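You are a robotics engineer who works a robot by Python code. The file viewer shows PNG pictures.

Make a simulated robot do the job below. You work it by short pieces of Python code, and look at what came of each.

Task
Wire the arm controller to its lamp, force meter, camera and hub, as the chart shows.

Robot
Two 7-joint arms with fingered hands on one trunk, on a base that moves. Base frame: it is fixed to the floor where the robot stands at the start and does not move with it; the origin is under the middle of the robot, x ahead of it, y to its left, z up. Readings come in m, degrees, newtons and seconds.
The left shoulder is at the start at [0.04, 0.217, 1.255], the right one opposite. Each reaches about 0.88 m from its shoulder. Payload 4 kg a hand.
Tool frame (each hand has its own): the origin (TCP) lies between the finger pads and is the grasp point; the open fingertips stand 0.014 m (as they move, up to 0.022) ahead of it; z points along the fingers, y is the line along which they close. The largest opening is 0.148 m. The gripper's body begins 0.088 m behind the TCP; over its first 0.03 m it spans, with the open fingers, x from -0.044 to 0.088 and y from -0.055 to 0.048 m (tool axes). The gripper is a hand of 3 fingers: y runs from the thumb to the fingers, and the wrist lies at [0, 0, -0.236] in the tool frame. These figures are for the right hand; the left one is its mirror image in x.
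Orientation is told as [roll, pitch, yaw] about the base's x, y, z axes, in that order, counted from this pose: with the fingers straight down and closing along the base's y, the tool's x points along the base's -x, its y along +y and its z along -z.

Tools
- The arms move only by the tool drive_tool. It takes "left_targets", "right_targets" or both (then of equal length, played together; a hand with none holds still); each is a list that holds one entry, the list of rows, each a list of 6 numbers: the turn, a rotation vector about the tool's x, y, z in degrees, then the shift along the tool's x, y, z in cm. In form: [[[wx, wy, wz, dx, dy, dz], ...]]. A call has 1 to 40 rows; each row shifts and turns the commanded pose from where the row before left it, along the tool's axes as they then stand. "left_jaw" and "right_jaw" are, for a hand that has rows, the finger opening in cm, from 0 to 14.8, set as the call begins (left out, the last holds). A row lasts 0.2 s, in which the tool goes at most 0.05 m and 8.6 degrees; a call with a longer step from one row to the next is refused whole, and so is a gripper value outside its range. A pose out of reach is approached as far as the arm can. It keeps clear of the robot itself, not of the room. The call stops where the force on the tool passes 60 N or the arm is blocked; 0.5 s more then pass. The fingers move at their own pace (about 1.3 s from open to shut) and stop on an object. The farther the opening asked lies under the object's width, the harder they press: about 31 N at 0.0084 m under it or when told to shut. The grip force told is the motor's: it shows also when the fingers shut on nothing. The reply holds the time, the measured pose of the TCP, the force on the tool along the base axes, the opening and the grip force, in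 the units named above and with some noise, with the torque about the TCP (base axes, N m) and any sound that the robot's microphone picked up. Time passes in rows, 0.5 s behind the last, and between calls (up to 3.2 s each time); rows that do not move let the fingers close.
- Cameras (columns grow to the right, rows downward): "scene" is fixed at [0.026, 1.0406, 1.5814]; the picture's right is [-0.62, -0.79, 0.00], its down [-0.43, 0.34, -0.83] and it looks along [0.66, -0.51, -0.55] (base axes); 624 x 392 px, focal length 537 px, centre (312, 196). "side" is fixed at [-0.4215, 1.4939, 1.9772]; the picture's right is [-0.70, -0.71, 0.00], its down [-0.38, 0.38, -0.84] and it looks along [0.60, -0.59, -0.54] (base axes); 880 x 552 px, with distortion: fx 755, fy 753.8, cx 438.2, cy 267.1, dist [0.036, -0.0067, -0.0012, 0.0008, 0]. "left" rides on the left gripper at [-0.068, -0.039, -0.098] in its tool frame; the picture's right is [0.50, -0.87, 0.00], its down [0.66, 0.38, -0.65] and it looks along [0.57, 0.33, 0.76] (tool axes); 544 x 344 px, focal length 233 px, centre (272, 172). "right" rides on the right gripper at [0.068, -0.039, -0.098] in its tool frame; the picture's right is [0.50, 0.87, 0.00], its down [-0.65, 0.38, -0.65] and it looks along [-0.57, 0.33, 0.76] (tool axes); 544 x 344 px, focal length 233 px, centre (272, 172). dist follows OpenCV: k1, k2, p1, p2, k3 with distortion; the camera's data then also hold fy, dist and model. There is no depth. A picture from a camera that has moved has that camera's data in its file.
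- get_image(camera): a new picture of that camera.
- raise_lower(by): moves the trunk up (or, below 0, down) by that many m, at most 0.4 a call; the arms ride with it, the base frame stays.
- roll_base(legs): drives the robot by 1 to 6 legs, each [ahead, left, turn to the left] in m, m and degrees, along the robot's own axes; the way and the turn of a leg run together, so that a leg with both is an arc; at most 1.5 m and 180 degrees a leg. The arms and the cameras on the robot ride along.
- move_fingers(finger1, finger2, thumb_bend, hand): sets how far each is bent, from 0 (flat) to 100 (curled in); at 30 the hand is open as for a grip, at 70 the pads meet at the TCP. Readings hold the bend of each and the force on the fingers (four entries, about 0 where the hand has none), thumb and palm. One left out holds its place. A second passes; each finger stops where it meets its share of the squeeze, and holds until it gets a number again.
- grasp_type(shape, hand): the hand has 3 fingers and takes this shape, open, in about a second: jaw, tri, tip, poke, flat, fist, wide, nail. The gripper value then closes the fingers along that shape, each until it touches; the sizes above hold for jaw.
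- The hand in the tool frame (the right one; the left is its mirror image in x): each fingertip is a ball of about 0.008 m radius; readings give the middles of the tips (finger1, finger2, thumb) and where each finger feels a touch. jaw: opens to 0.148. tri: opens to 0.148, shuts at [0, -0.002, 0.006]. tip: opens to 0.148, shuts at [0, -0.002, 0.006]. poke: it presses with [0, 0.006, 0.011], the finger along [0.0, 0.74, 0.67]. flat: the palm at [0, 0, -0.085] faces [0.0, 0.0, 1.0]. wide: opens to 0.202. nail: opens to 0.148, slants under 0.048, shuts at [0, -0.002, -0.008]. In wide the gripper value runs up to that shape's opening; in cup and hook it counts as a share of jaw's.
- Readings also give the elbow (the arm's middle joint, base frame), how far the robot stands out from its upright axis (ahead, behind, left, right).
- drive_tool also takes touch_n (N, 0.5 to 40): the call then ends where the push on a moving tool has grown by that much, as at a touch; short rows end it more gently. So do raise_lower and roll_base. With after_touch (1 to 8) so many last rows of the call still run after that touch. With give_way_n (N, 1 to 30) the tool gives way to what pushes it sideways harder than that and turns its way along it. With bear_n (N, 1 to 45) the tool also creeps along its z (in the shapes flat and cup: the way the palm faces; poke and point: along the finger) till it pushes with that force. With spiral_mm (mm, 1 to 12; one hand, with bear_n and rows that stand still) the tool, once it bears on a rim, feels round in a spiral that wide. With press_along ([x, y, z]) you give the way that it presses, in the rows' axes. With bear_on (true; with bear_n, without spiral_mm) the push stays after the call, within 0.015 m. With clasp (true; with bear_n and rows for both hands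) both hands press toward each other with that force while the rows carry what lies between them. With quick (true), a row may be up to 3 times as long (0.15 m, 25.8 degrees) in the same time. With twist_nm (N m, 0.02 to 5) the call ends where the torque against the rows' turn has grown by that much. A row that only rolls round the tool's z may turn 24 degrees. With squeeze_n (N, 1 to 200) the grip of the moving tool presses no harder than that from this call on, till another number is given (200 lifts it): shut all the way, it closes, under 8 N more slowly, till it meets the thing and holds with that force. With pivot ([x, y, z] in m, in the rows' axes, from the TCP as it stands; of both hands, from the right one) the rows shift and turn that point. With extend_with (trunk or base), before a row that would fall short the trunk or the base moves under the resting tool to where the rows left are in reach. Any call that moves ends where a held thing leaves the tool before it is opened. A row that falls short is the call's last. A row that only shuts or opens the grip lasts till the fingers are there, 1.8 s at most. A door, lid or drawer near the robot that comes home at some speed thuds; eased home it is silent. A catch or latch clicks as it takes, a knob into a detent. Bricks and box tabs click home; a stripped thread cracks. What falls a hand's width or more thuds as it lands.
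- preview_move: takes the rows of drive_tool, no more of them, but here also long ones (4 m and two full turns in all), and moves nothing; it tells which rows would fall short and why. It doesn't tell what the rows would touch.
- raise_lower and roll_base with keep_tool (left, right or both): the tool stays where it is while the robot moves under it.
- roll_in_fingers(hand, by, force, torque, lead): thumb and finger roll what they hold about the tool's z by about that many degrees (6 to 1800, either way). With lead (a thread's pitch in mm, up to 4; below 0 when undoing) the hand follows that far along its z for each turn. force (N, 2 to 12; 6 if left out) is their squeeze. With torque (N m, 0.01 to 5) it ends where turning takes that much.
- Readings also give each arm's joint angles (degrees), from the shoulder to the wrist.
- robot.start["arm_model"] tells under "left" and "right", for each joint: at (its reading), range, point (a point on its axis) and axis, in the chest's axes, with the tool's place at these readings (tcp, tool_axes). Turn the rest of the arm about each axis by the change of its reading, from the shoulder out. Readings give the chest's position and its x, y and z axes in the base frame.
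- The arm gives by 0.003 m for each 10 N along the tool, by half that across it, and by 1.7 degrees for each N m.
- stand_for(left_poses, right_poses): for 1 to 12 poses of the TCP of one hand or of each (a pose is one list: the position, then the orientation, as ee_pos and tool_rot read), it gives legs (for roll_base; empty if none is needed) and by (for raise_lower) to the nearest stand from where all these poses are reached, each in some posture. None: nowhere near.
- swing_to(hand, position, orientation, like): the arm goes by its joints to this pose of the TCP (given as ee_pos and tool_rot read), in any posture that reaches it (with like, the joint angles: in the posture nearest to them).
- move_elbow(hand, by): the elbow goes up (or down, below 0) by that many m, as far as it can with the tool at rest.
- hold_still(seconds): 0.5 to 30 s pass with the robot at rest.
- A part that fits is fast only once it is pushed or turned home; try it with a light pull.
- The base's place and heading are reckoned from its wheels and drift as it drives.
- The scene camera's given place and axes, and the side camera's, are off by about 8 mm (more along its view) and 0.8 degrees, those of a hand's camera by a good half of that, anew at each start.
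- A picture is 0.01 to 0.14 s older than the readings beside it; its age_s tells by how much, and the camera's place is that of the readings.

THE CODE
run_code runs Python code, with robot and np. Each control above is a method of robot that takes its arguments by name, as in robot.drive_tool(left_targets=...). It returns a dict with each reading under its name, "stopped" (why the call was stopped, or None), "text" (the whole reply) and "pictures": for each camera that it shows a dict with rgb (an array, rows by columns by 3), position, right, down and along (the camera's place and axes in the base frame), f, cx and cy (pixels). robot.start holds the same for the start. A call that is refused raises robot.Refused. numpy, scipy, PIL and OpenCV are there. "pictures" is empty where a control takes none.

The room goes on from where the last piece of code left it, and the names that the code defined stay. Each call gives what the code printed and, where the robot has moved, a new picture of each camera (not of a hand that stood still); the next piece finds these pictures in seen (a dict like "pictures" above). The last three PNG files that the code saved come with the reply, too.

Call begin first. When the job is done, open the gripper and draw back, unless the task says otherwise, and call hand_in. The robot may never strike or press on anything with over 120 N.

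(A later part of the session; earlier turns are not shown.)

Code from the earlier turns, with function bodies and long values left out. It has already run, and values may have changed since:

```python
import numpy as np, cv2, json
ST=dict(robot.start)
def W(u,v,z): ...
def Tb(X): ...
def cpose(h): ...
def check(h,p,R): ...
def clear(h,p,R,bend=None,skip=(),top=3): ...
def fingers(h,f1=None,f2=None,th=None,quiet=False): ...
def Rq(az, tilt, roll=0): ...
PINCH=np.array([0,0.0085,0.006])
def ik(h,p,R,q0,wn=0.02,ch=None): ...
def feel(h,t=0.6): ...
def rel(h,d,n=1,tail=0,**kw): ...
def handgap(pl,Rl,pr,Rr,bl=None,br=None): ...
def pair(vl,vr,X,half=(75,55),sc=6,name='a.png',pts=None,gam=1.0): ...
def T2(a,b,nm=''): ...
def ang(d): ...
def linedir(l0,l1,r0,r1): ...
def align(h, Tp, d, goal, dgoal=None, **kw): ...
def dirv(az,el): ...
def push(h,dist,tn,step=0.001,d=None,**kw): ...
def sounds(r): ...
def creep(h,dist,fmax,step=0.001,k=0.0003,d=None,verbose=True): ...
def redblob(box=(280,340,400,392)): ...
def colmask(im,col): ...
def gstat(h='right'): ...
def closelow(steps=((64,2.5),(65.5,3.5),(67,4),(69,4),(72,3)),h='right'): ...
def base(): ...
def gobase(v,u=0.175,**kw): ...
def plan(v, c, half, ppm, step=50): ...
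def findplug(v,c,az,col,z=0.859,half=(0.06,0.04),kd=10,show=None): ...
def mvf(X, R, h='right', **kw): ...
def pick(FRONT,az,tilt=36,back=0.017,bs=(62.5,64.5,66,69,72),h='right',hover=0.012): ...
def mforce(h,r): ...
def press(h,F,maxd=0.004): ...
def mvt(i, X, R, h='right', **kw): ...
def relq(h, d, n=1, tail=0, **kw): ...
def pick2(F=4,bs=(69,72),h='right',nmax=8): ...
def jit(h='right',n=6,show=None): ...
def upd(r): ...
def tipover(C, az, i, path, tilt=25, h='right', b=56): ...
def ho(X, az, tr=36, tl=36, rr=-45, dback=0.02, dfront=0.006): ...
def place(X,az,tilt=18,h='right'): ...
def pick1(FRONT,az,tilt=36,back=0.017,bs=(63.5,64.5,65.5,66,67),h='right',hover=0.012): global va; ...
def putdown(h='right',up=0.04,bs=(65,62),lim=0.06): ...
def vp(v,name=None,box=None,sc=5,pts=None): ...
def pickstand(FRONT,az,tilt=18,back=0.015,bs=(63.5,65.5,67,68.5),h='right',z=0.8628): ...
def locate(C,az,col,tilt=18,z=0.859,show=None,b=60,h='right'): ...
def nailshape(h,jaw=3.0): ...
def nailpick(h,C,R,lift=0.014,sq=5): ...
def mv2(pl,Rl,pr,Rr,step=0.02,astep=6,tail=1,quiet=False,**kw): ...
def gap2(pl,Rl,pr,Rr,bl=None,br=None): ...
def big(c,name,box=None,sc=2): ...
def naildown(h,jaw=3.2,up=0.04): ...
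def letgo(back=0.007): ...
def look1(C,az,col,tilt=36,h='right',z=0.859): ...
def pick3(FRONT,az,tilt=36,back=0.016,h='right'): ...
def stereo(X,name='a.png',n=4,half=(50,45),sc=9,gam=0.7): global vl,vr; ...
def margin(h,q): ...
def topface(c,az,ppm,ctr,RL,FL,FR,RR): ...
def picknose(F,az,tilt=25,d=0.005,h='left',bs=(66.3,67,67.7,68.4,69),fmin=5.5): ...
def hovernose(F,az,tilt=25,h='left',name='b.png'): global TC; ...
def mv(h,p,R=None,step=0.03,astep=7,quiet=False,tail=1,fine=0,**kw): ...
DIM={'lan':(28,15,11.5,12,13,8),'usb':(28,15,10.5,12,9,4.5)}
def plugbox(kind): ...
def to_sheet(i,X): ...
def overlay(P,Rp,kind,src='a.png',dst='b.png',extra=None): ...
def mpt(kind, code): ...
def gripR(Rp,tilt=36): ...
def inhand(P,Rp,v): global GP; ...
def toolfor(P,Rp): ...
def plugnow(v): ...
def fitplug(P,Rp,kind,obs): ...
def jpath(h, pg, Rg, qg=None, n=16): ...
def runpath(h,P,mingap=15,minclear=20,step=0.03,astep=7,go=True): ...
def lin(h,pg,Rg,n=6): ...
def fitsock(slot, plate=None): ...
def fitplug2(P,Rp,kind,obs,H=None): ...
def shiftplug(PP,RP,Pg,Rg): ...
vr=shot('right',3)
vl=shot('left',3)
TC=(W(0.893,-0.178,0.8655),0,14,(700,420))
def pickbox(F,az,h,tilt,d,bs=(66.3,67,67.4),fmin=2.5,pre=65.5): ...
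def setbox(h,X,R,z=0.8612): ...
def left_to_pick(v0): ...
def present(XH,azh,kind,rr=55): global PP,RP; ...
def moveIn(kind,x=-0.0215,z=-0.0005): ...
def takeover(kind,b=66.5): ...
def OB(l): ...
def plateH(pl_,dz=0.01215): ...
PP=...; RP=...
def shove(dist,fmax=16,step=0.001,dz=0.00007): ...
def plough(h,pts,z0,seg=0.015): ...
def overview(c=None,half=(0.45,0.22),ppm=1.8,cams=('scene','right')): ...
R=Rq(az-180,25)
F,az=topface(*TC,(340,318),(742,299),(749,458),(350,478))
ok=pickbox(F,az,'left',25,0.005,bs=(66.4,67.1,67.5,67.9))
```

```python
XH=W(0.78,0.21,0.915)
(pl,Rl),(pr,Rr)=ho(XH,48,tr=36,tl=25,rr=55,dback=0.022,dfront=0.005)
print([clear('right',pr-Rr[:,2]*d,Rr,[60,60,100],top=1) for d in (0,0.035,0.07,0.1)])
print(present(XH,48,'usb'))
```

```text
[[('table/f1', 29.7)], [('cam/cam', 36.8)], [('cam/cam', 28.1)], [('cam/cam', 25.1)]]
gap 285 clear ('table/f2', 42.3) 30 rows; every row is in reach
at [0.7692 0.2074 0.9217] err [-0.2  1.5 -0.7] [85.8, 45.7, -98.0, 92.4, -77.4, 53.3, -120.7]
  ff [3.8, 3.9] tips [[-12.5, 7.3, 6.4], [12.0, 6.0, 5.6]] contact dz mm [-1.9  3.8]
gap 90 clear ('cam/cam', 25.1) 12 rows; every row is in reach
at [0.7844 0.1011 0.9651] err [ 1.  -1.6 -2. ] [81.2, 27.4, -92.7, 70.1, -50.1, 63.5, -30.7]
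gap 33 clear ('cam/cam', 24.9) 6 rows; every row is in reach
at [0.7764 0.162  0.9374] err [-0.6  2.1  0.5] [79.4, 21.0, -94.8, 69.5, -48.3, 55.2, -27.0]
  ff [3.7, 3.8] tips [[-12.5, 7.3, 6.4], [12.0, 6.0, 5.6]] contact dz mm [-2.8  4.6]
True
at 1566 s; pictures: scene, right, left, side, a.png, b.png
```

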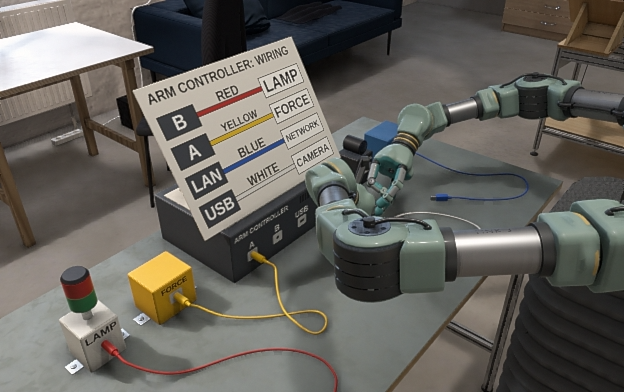

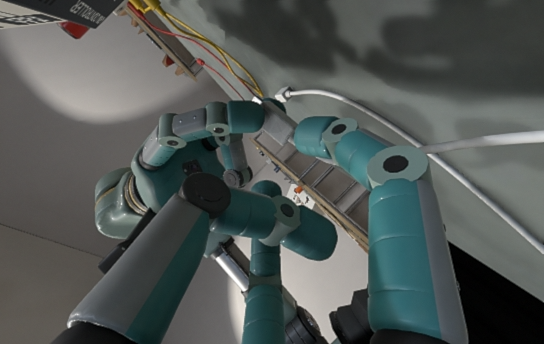

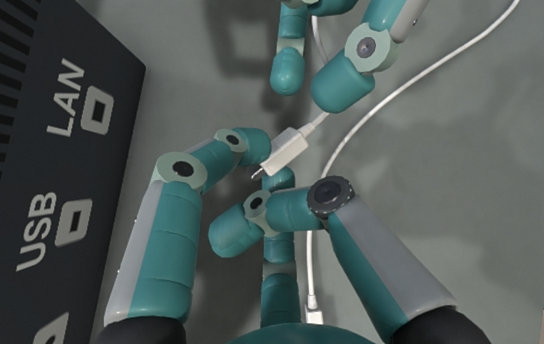

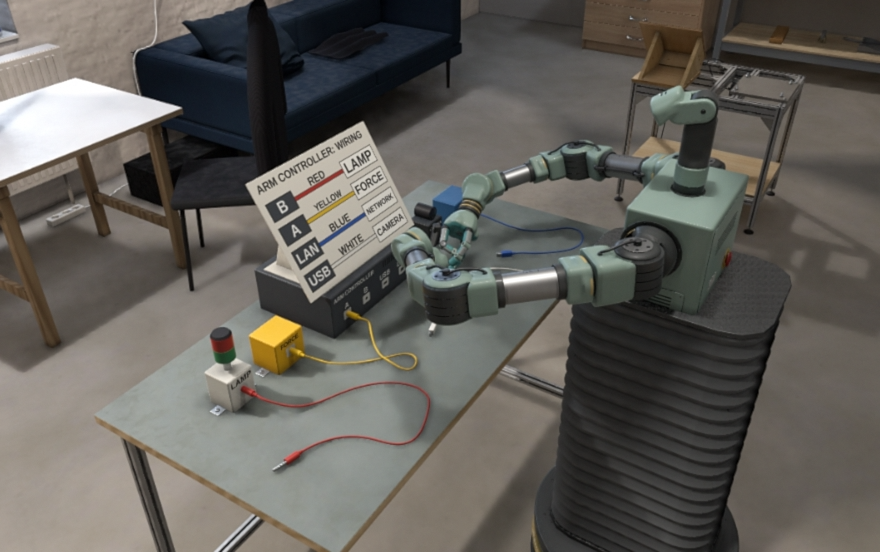

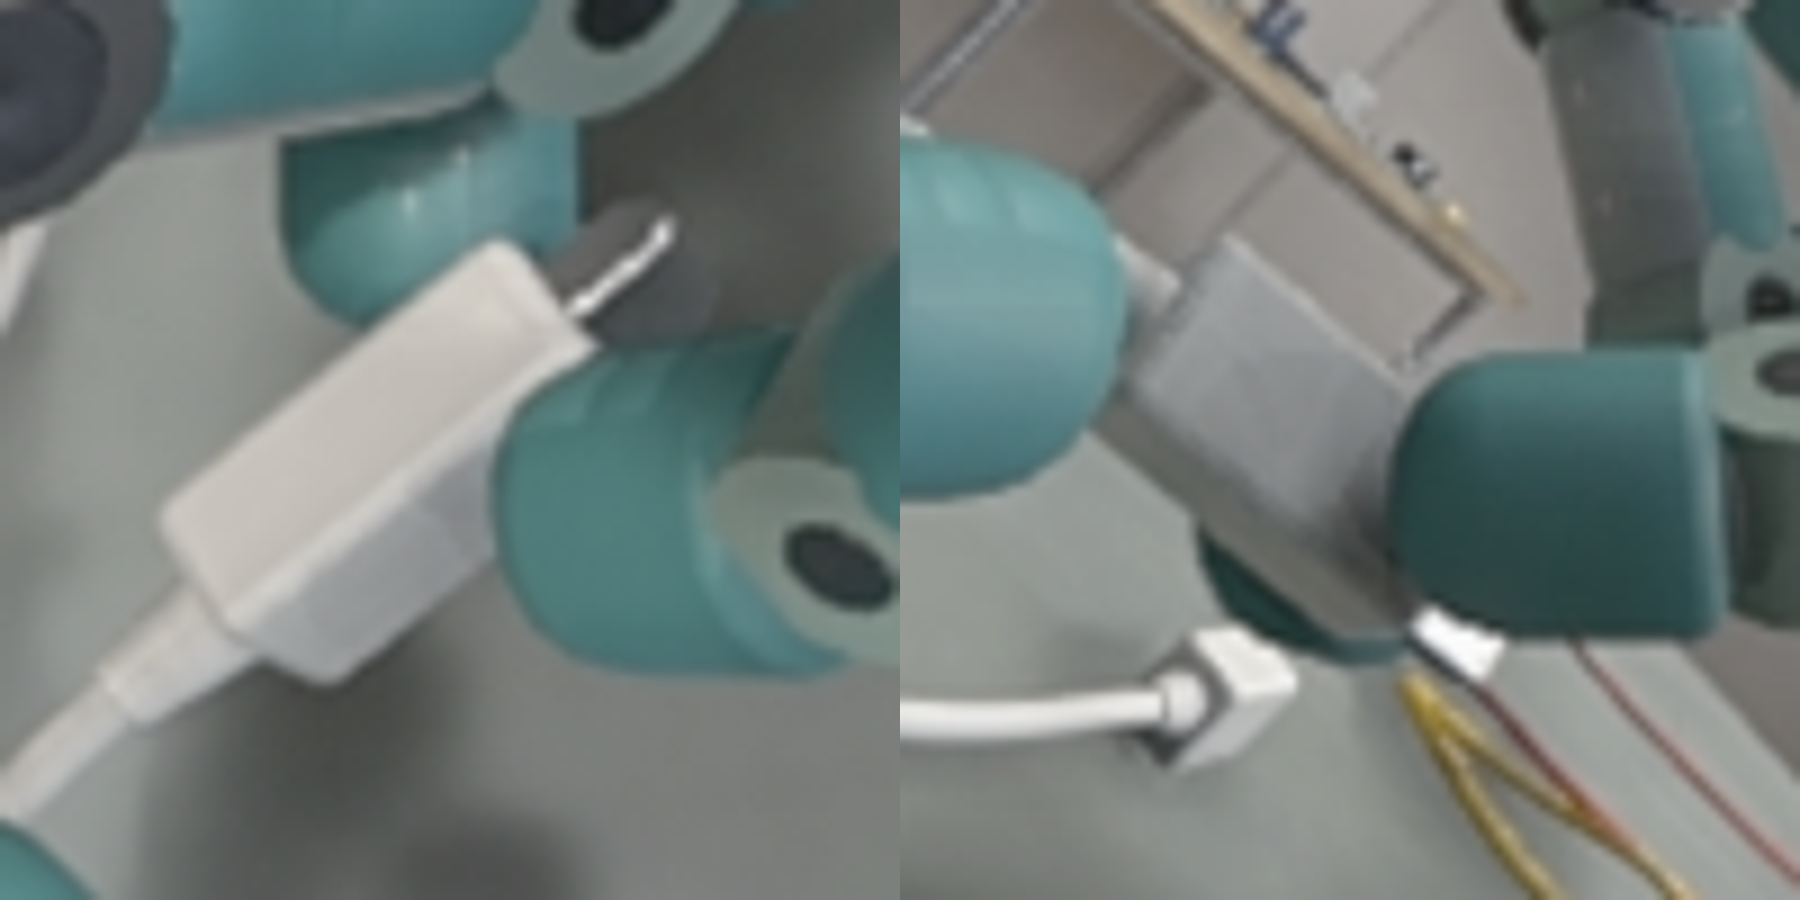

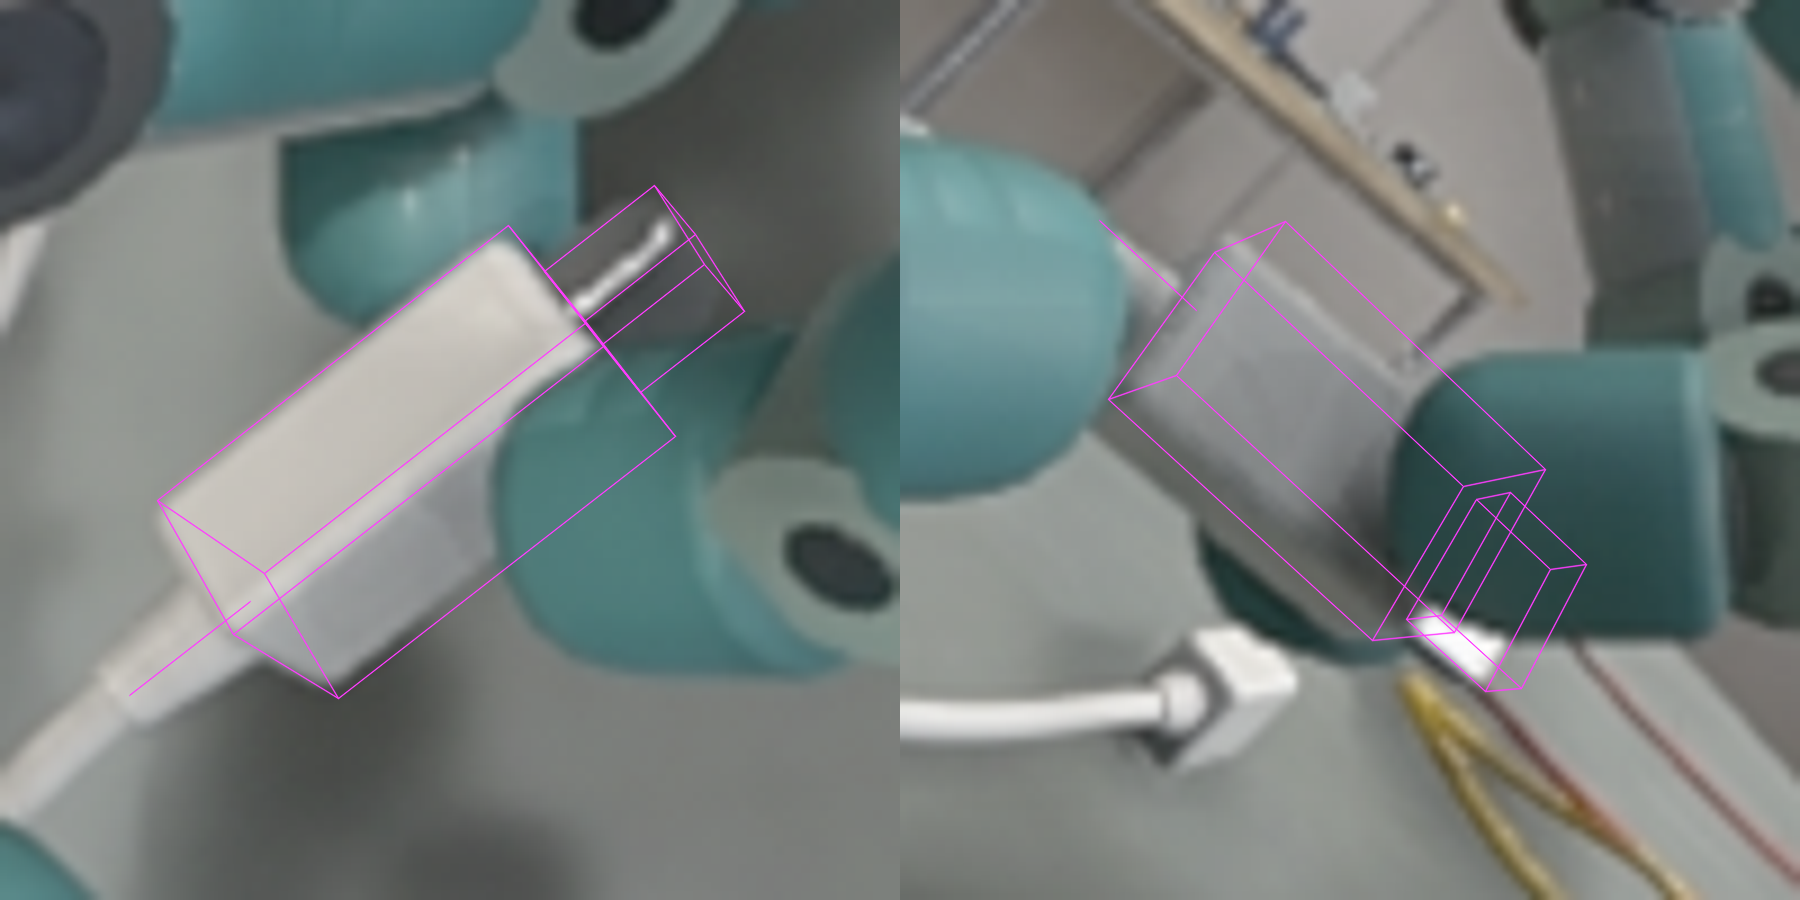

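```python
PP,RP=fitplug2(PP,RP,'usb',OB([('r+-',(158,515)),('r++',(228,630)),('r-+',(330,686)),('f+-',(502,233)),('f++',(595,345)),('t++',(672,228)),('t+-',(635,197)),('e',(122,697)),
('r++',(1230,233)),('r-+',(1135,380)),('f--',(1350,640)),('t-+',(1483,677))]))
print(Tb(PP));overlay(PP,RP,'usb',dst='c.png')
Rr=gripR(RP);pr=PP+RP@[-0.0215,0,-0.0005]-Rr@PINCH
print(clear('right',pr,Rr,[62,62,100]),handgap(*cpose('left'),pr,Rr,None,[66,66,100]))
```

```text
epi mm 1.4 scale 1.035 res px [-0.2 -1.3  0.   0.4  0.7  0.4 -0.1 -0.8 -0.4 -0.1 -0.2  1.4 -0.1 -0.1  0.3  0.   0.9 -0.6 -0.4  0.6 -0.4  0.  -0.  -0.1]
plug roll,pitch,yaw [52.7 21.8 45.8] [0.7788 0.2099 0.9133]
[('table/f1', 27.6), ('table/cam', 42.2), ('ctrl/cam', 51.0)] 6
at 1566 s; pictures: c.png
```

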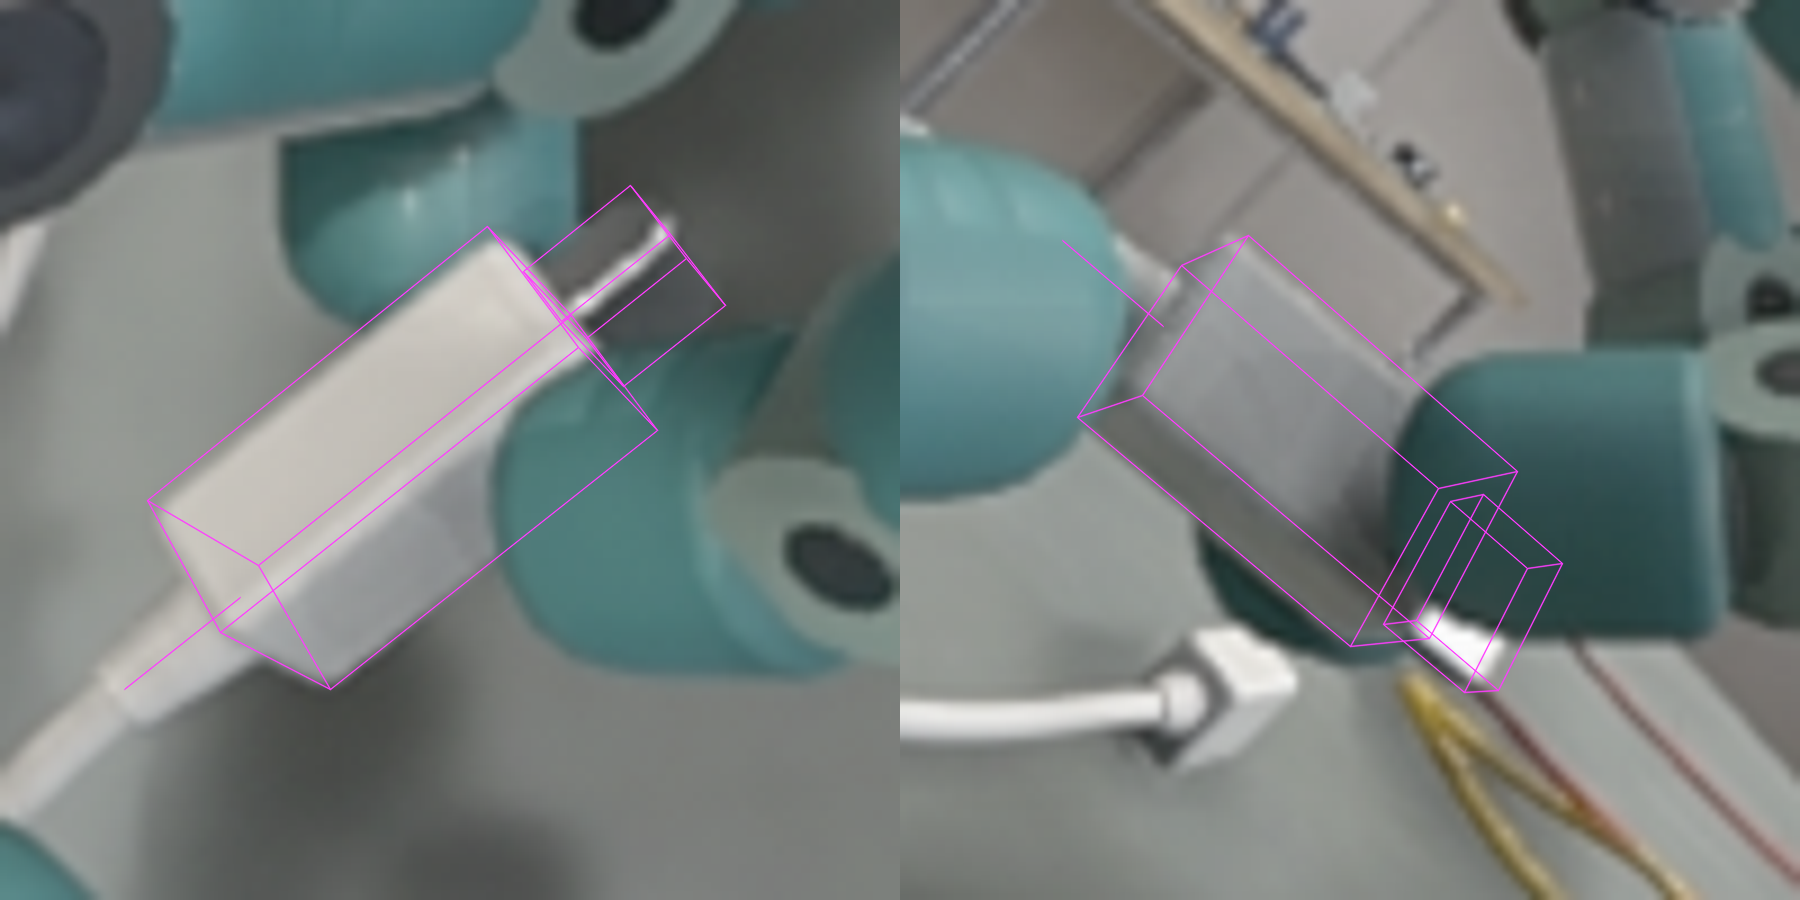

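```python
print(moveIn('usb'))
```

```text
gap 6
right t 1570.7 uvz [0.773  0.1901 0.9193] F [ 0.3 -0.3 -0.1] err mm [ 0.5 -1.   1.3] deg [-0.  -0.2  0.1] stop None
  ff [3.7, 3.9] tips [[-12.5, 7.3, 6.4], [12.0, 6.0, 5.6]] contact dz mm [-2.2  3.7]
  ff [0.0, 0.0] tips [[20.3, 10.1, 6.0], [-20.0, 11.4, 6.6]] 
None
at 1571 s; pictures: scene, right, side, a.png, b.png
```

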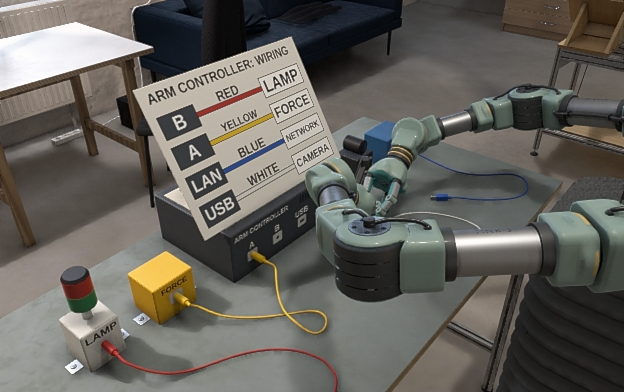

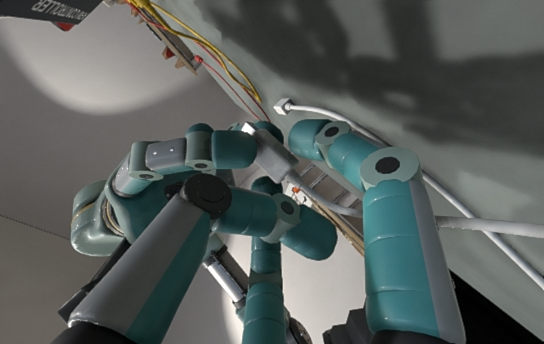

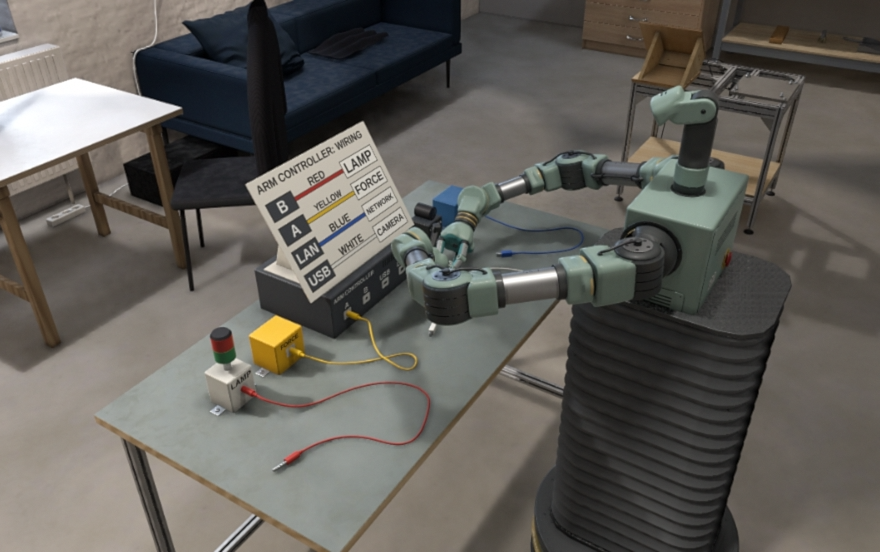

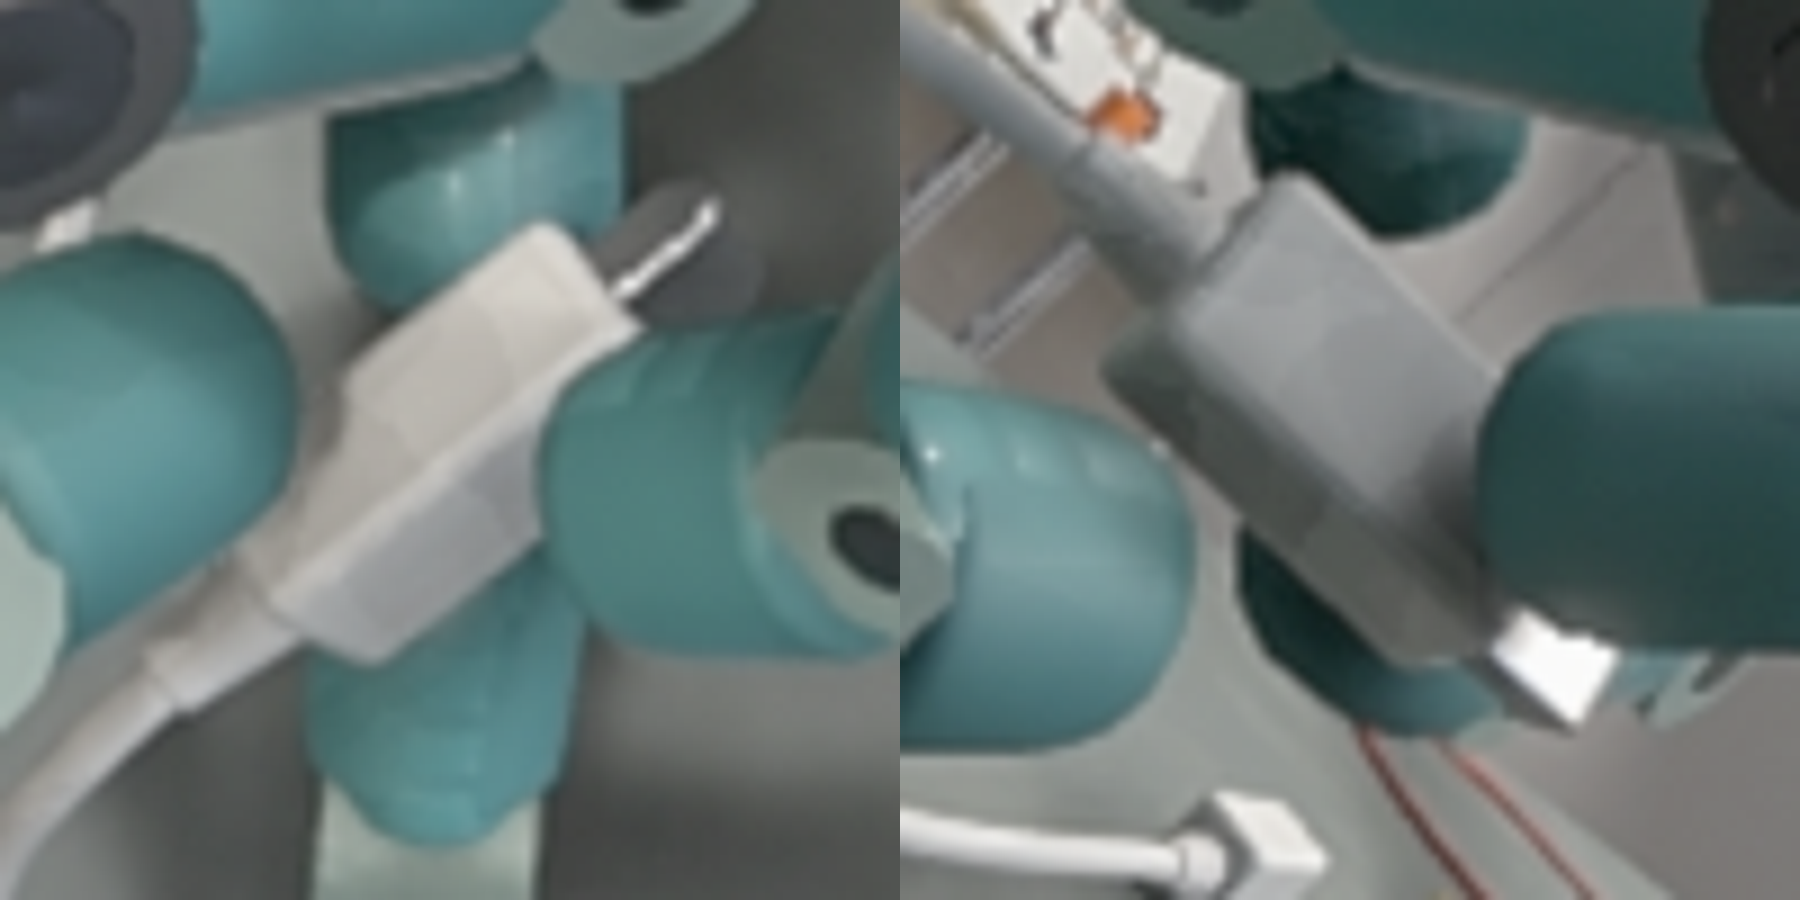

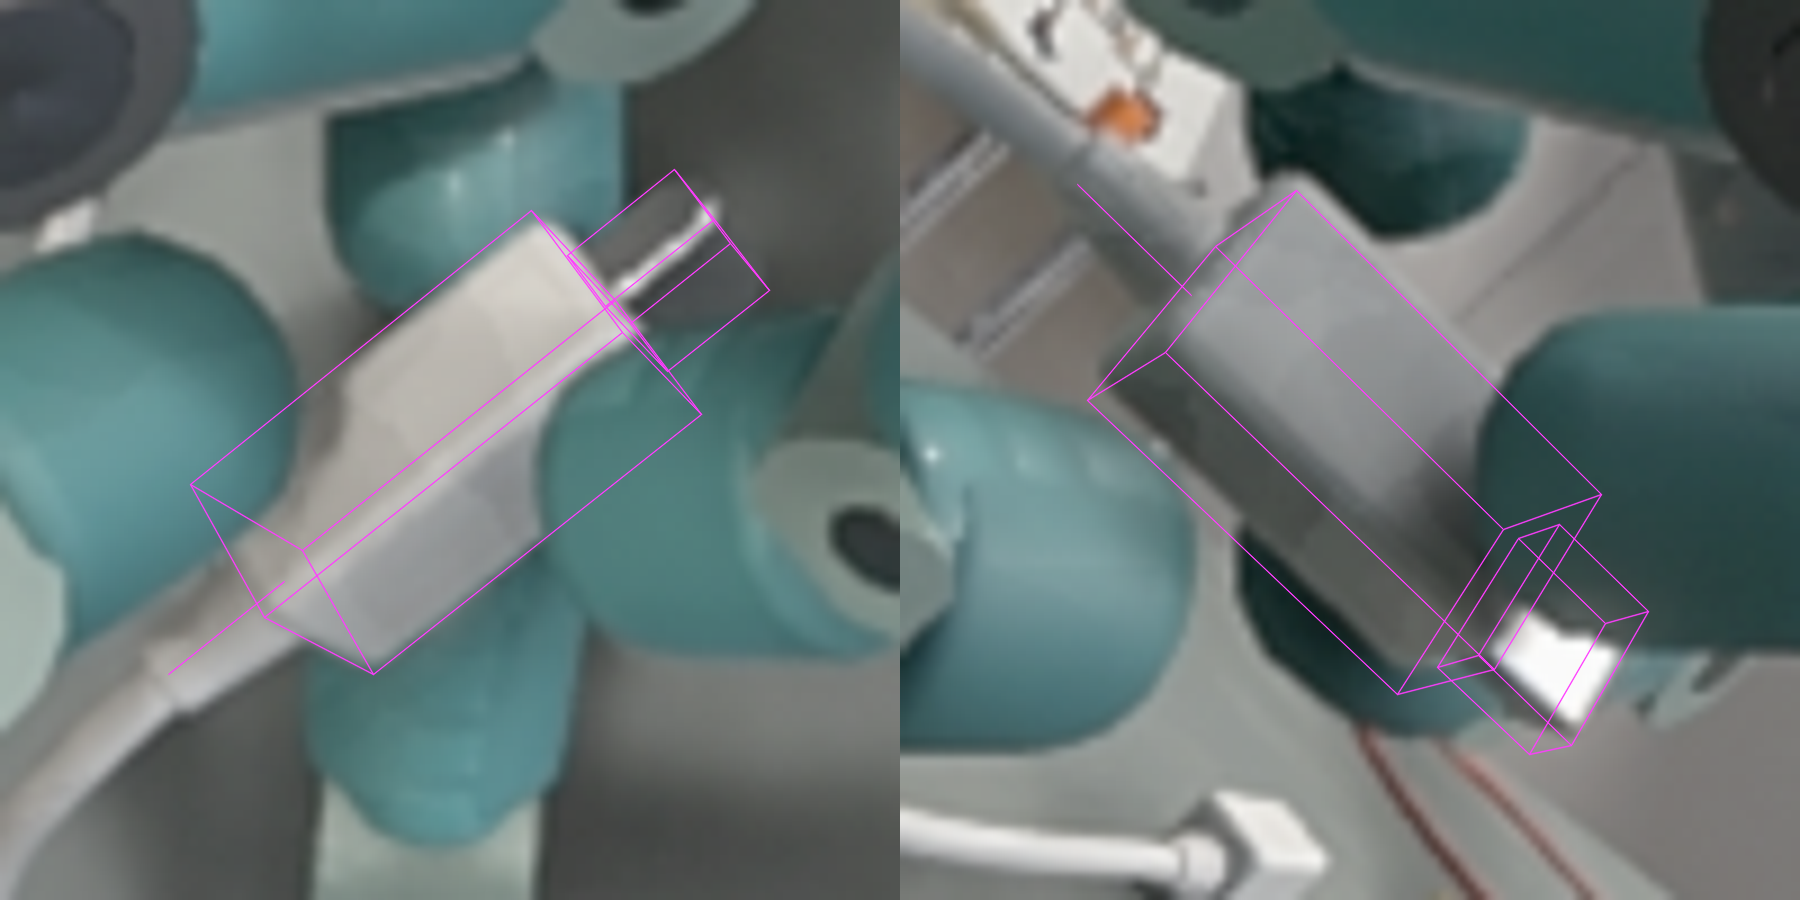

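```python
PP,RP=fitplug2(PP,RP,'usb',OB([('r++',(275,612)),('r-+',(375,668)),('f+-',(547,217)),('f++',(640,328)),('t++',(715,212)),('t+-',(680,180)),('e',(166,682)),
('r++',(1292,165)),('r-+',(1168,318)),('r--',(1097,368)),('f--',(1400,668)),('t-+',(1577,726)),('e',(1070,165))]))
inhand(PP,RP,vr)
print('tips in plug frame',[(RP.T@(vr['tool'][0]+vr['tool'][1]@t-PP)*1000).round(1) for t in vr['tips'][:2]])
print('left tips in plug frame',[(RP.T@(vl['tool'][0]+vl['tool'][1]@t-PP)*1000).round(1) for t in vl['tips'][:2]])
```

```text
epi mm 1.6 scale 1.030 res px [-0.5  0.3  0.5  0.5  0.1 -1.1 -0.4 -0.2  0.3  1.2  0.1 -0.2  0.  -0.4  0.7  0.4  0.   0.8 -0.6  0.8  0.6  0.6 -1.2 -1.4  0.4 -1.2]
plug roll,pitch,yaw [52.5 21.4 45.5] plug in nominal grip frame: pinch at mm [-21.4  -0.9   0.9] turn deg [-0.2 -0.4 -0.3]
tips in plug frame [array([-22.6, -21.2,  -0.1]), array([-23.5,  19.1,  -1.3])]
left tips in plug frame [array([-3.8,  1.7, 12.5]), array([ -5.1,   2.8, -12. ])]
at 1571 s; pictures: none, as the robot has not moved
```

```python
rel('right',RP@[-0.0005,0.0008,-0.0014],2,tail=2)
print(takeover('usb',66.6));overlay(PP,RP,'usb')
```

```text
ff [0.1, 0.0] tips [[16.6, 9.1, 5.7], [-16.5, 10.2, 6.4]] 
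L [4.4, 3.6]  ff [4.7, 3.9] tips [[13.7, 7.5, 6.3], [-14.1, 7.3, 6.3]] contact dz mm [ 5.4 -3.9]
L [4.5, 3.7]  ff [5.0, 4.0] tips [[13.7, 7.5, 6.3], [-14.1, 7.3, 6.3]] contact dz mm [ 5.2 -5.3]
  ff [4.4, 4.3] tips [[13.7, 6.3, 5.0], [-14.1, 7.3, 6.3]] contact dz mm [ 4.7 -5.4]
  ff [4.4, 4.3] tips [[13.7, 6.3, 5.0], [-14.1, 7.3, 6.3]] contact dz mm [ 5.1 -5.2]
True
at 1577 s; pictures: scene, side, a.png, b.png
```

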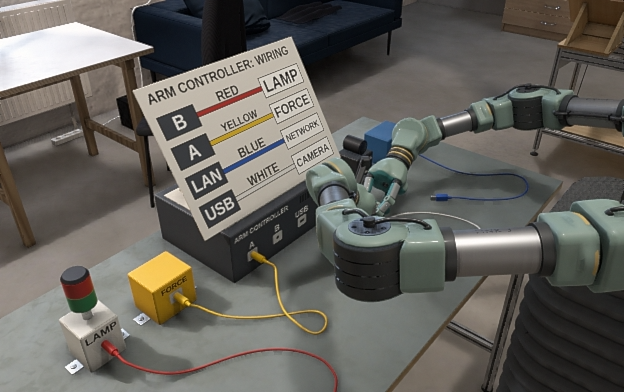

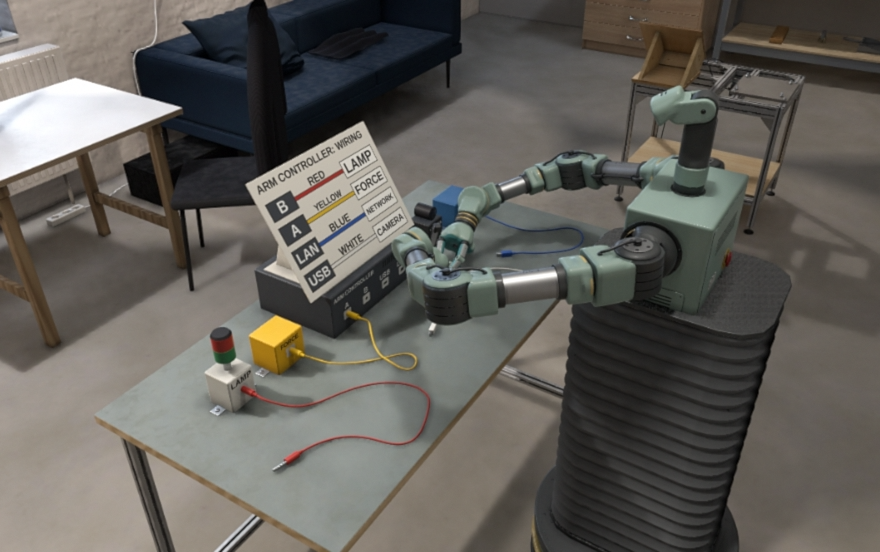

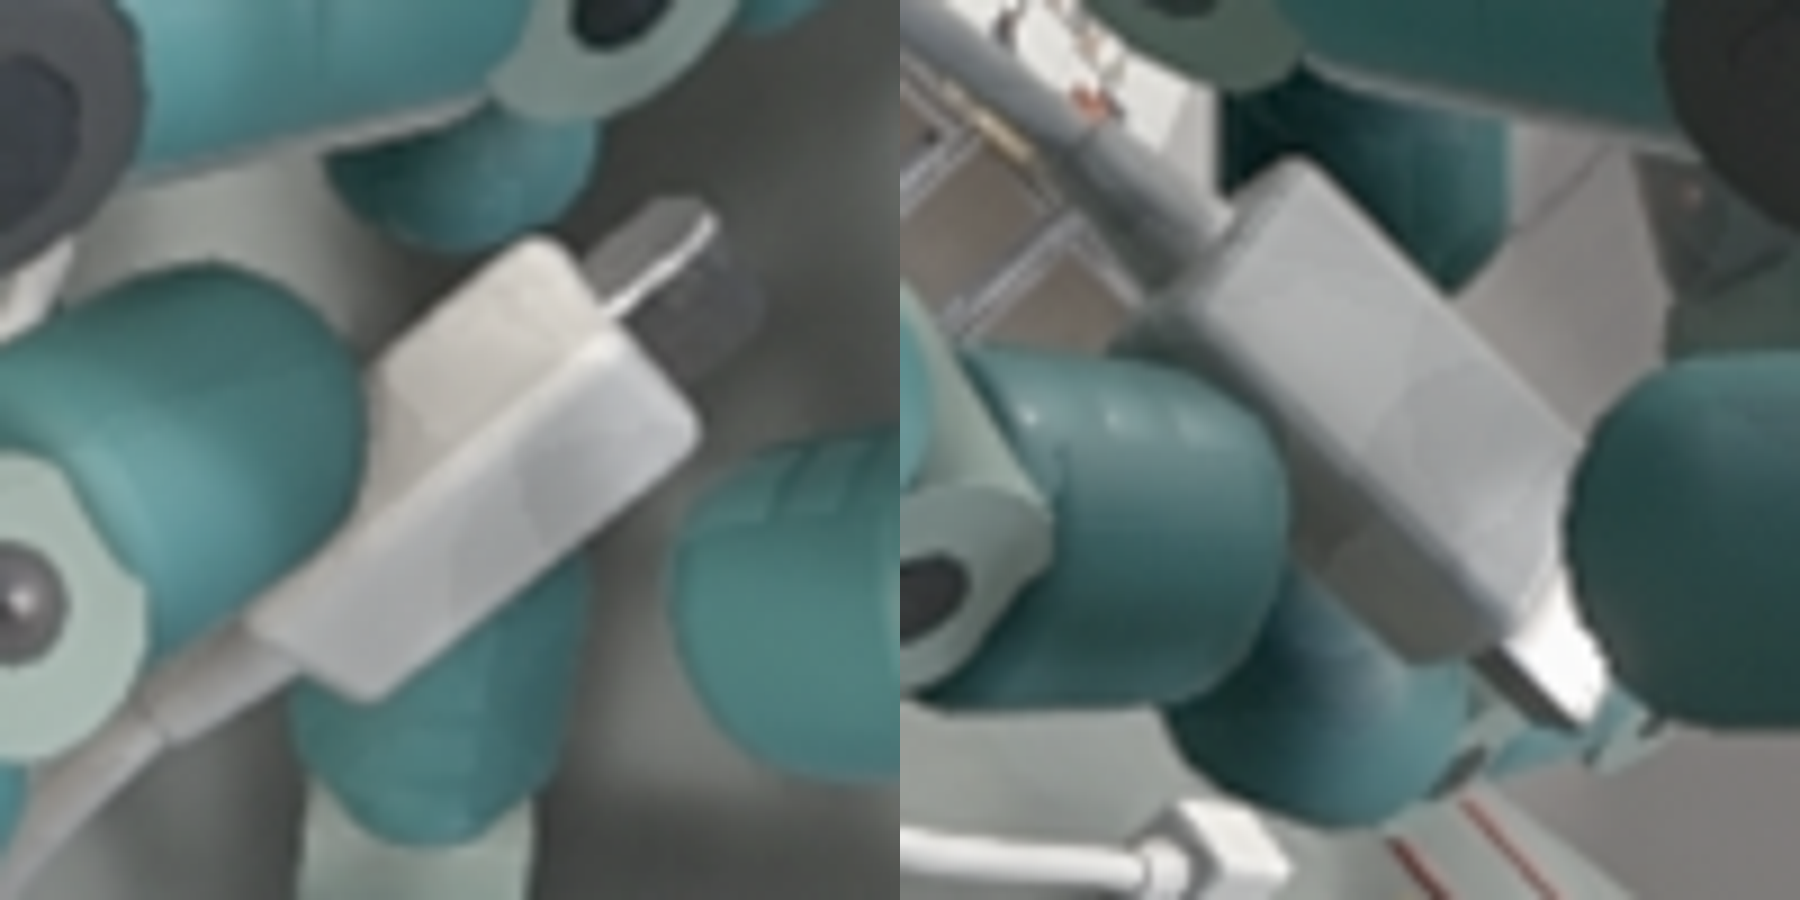

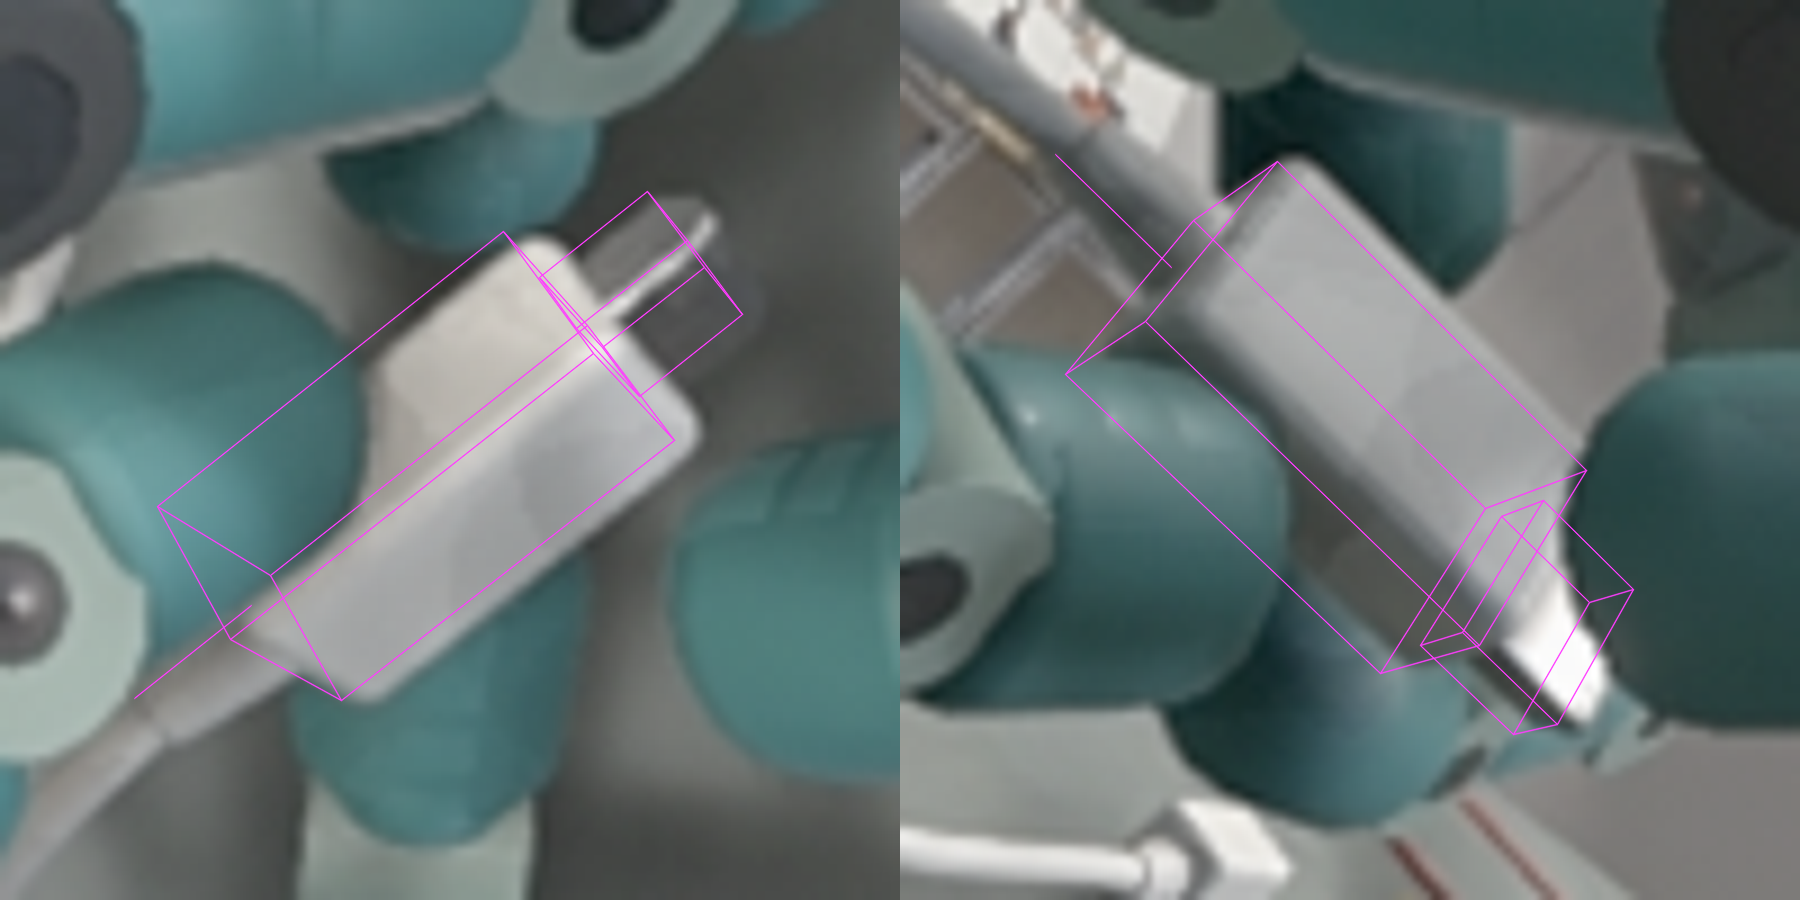

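```python
def both(): print('  L',ST['left_finger forces'][:2],'R',ST['right_finger forces'][:2],(np.array(ST['right_fingertips'][:2])*1000).round(1).tolist(),ST['right_bend'])
fingers('left',65,65,quiet=True);both()
fingers('left',67.1,67.1,quiet=True);both()
feel('right',0.6);both()
if min(ST['left_finger forces'][:2])>2:
    fingers('right',66.95,66.95,quiet=True);both()
    feel('right',1.0);both()
stereo(PP-RP[:,0]*0.012,half=(50,50),sc=9,gam=0.7,n=2);overlay(PP,RP,'usb')
```

```text
L [0.0, 0.0] R [4.4, 4.3] [[13.7, 6.3, 5.0], [-14.1, 7.3, 6.3]] [66.0, 66.0, 100.0]
  L [4.0, 3.7] R [4.3, 5.1] [[13.7, 6.3, 5.0], [-13.7, 7.7, 5.0]] [67.0, 66.0, 100.0]
  L [4.1, 3.7] R [4.2, 5.1] [[13.7, 6.3, 5.0], [-13.7, 7.7, 5.0]] [67.0, 65.0, 100.0]
  L [4.0, 3.8] R [2.5, 3.6] [[14.9, 9.2, 6.9], [-13.7, 7.7, 5.0]] [64.0, 66.0, 100.0]
  L [4.0, 3.9] R [2.4, 3.7] [[14.9, 9.2, 6.9], [-14.5, 6.6, 5.7]] [64.0, 66.0, 100.0]
at 1582 s; pictures: scene, side, a.png, b.png
```

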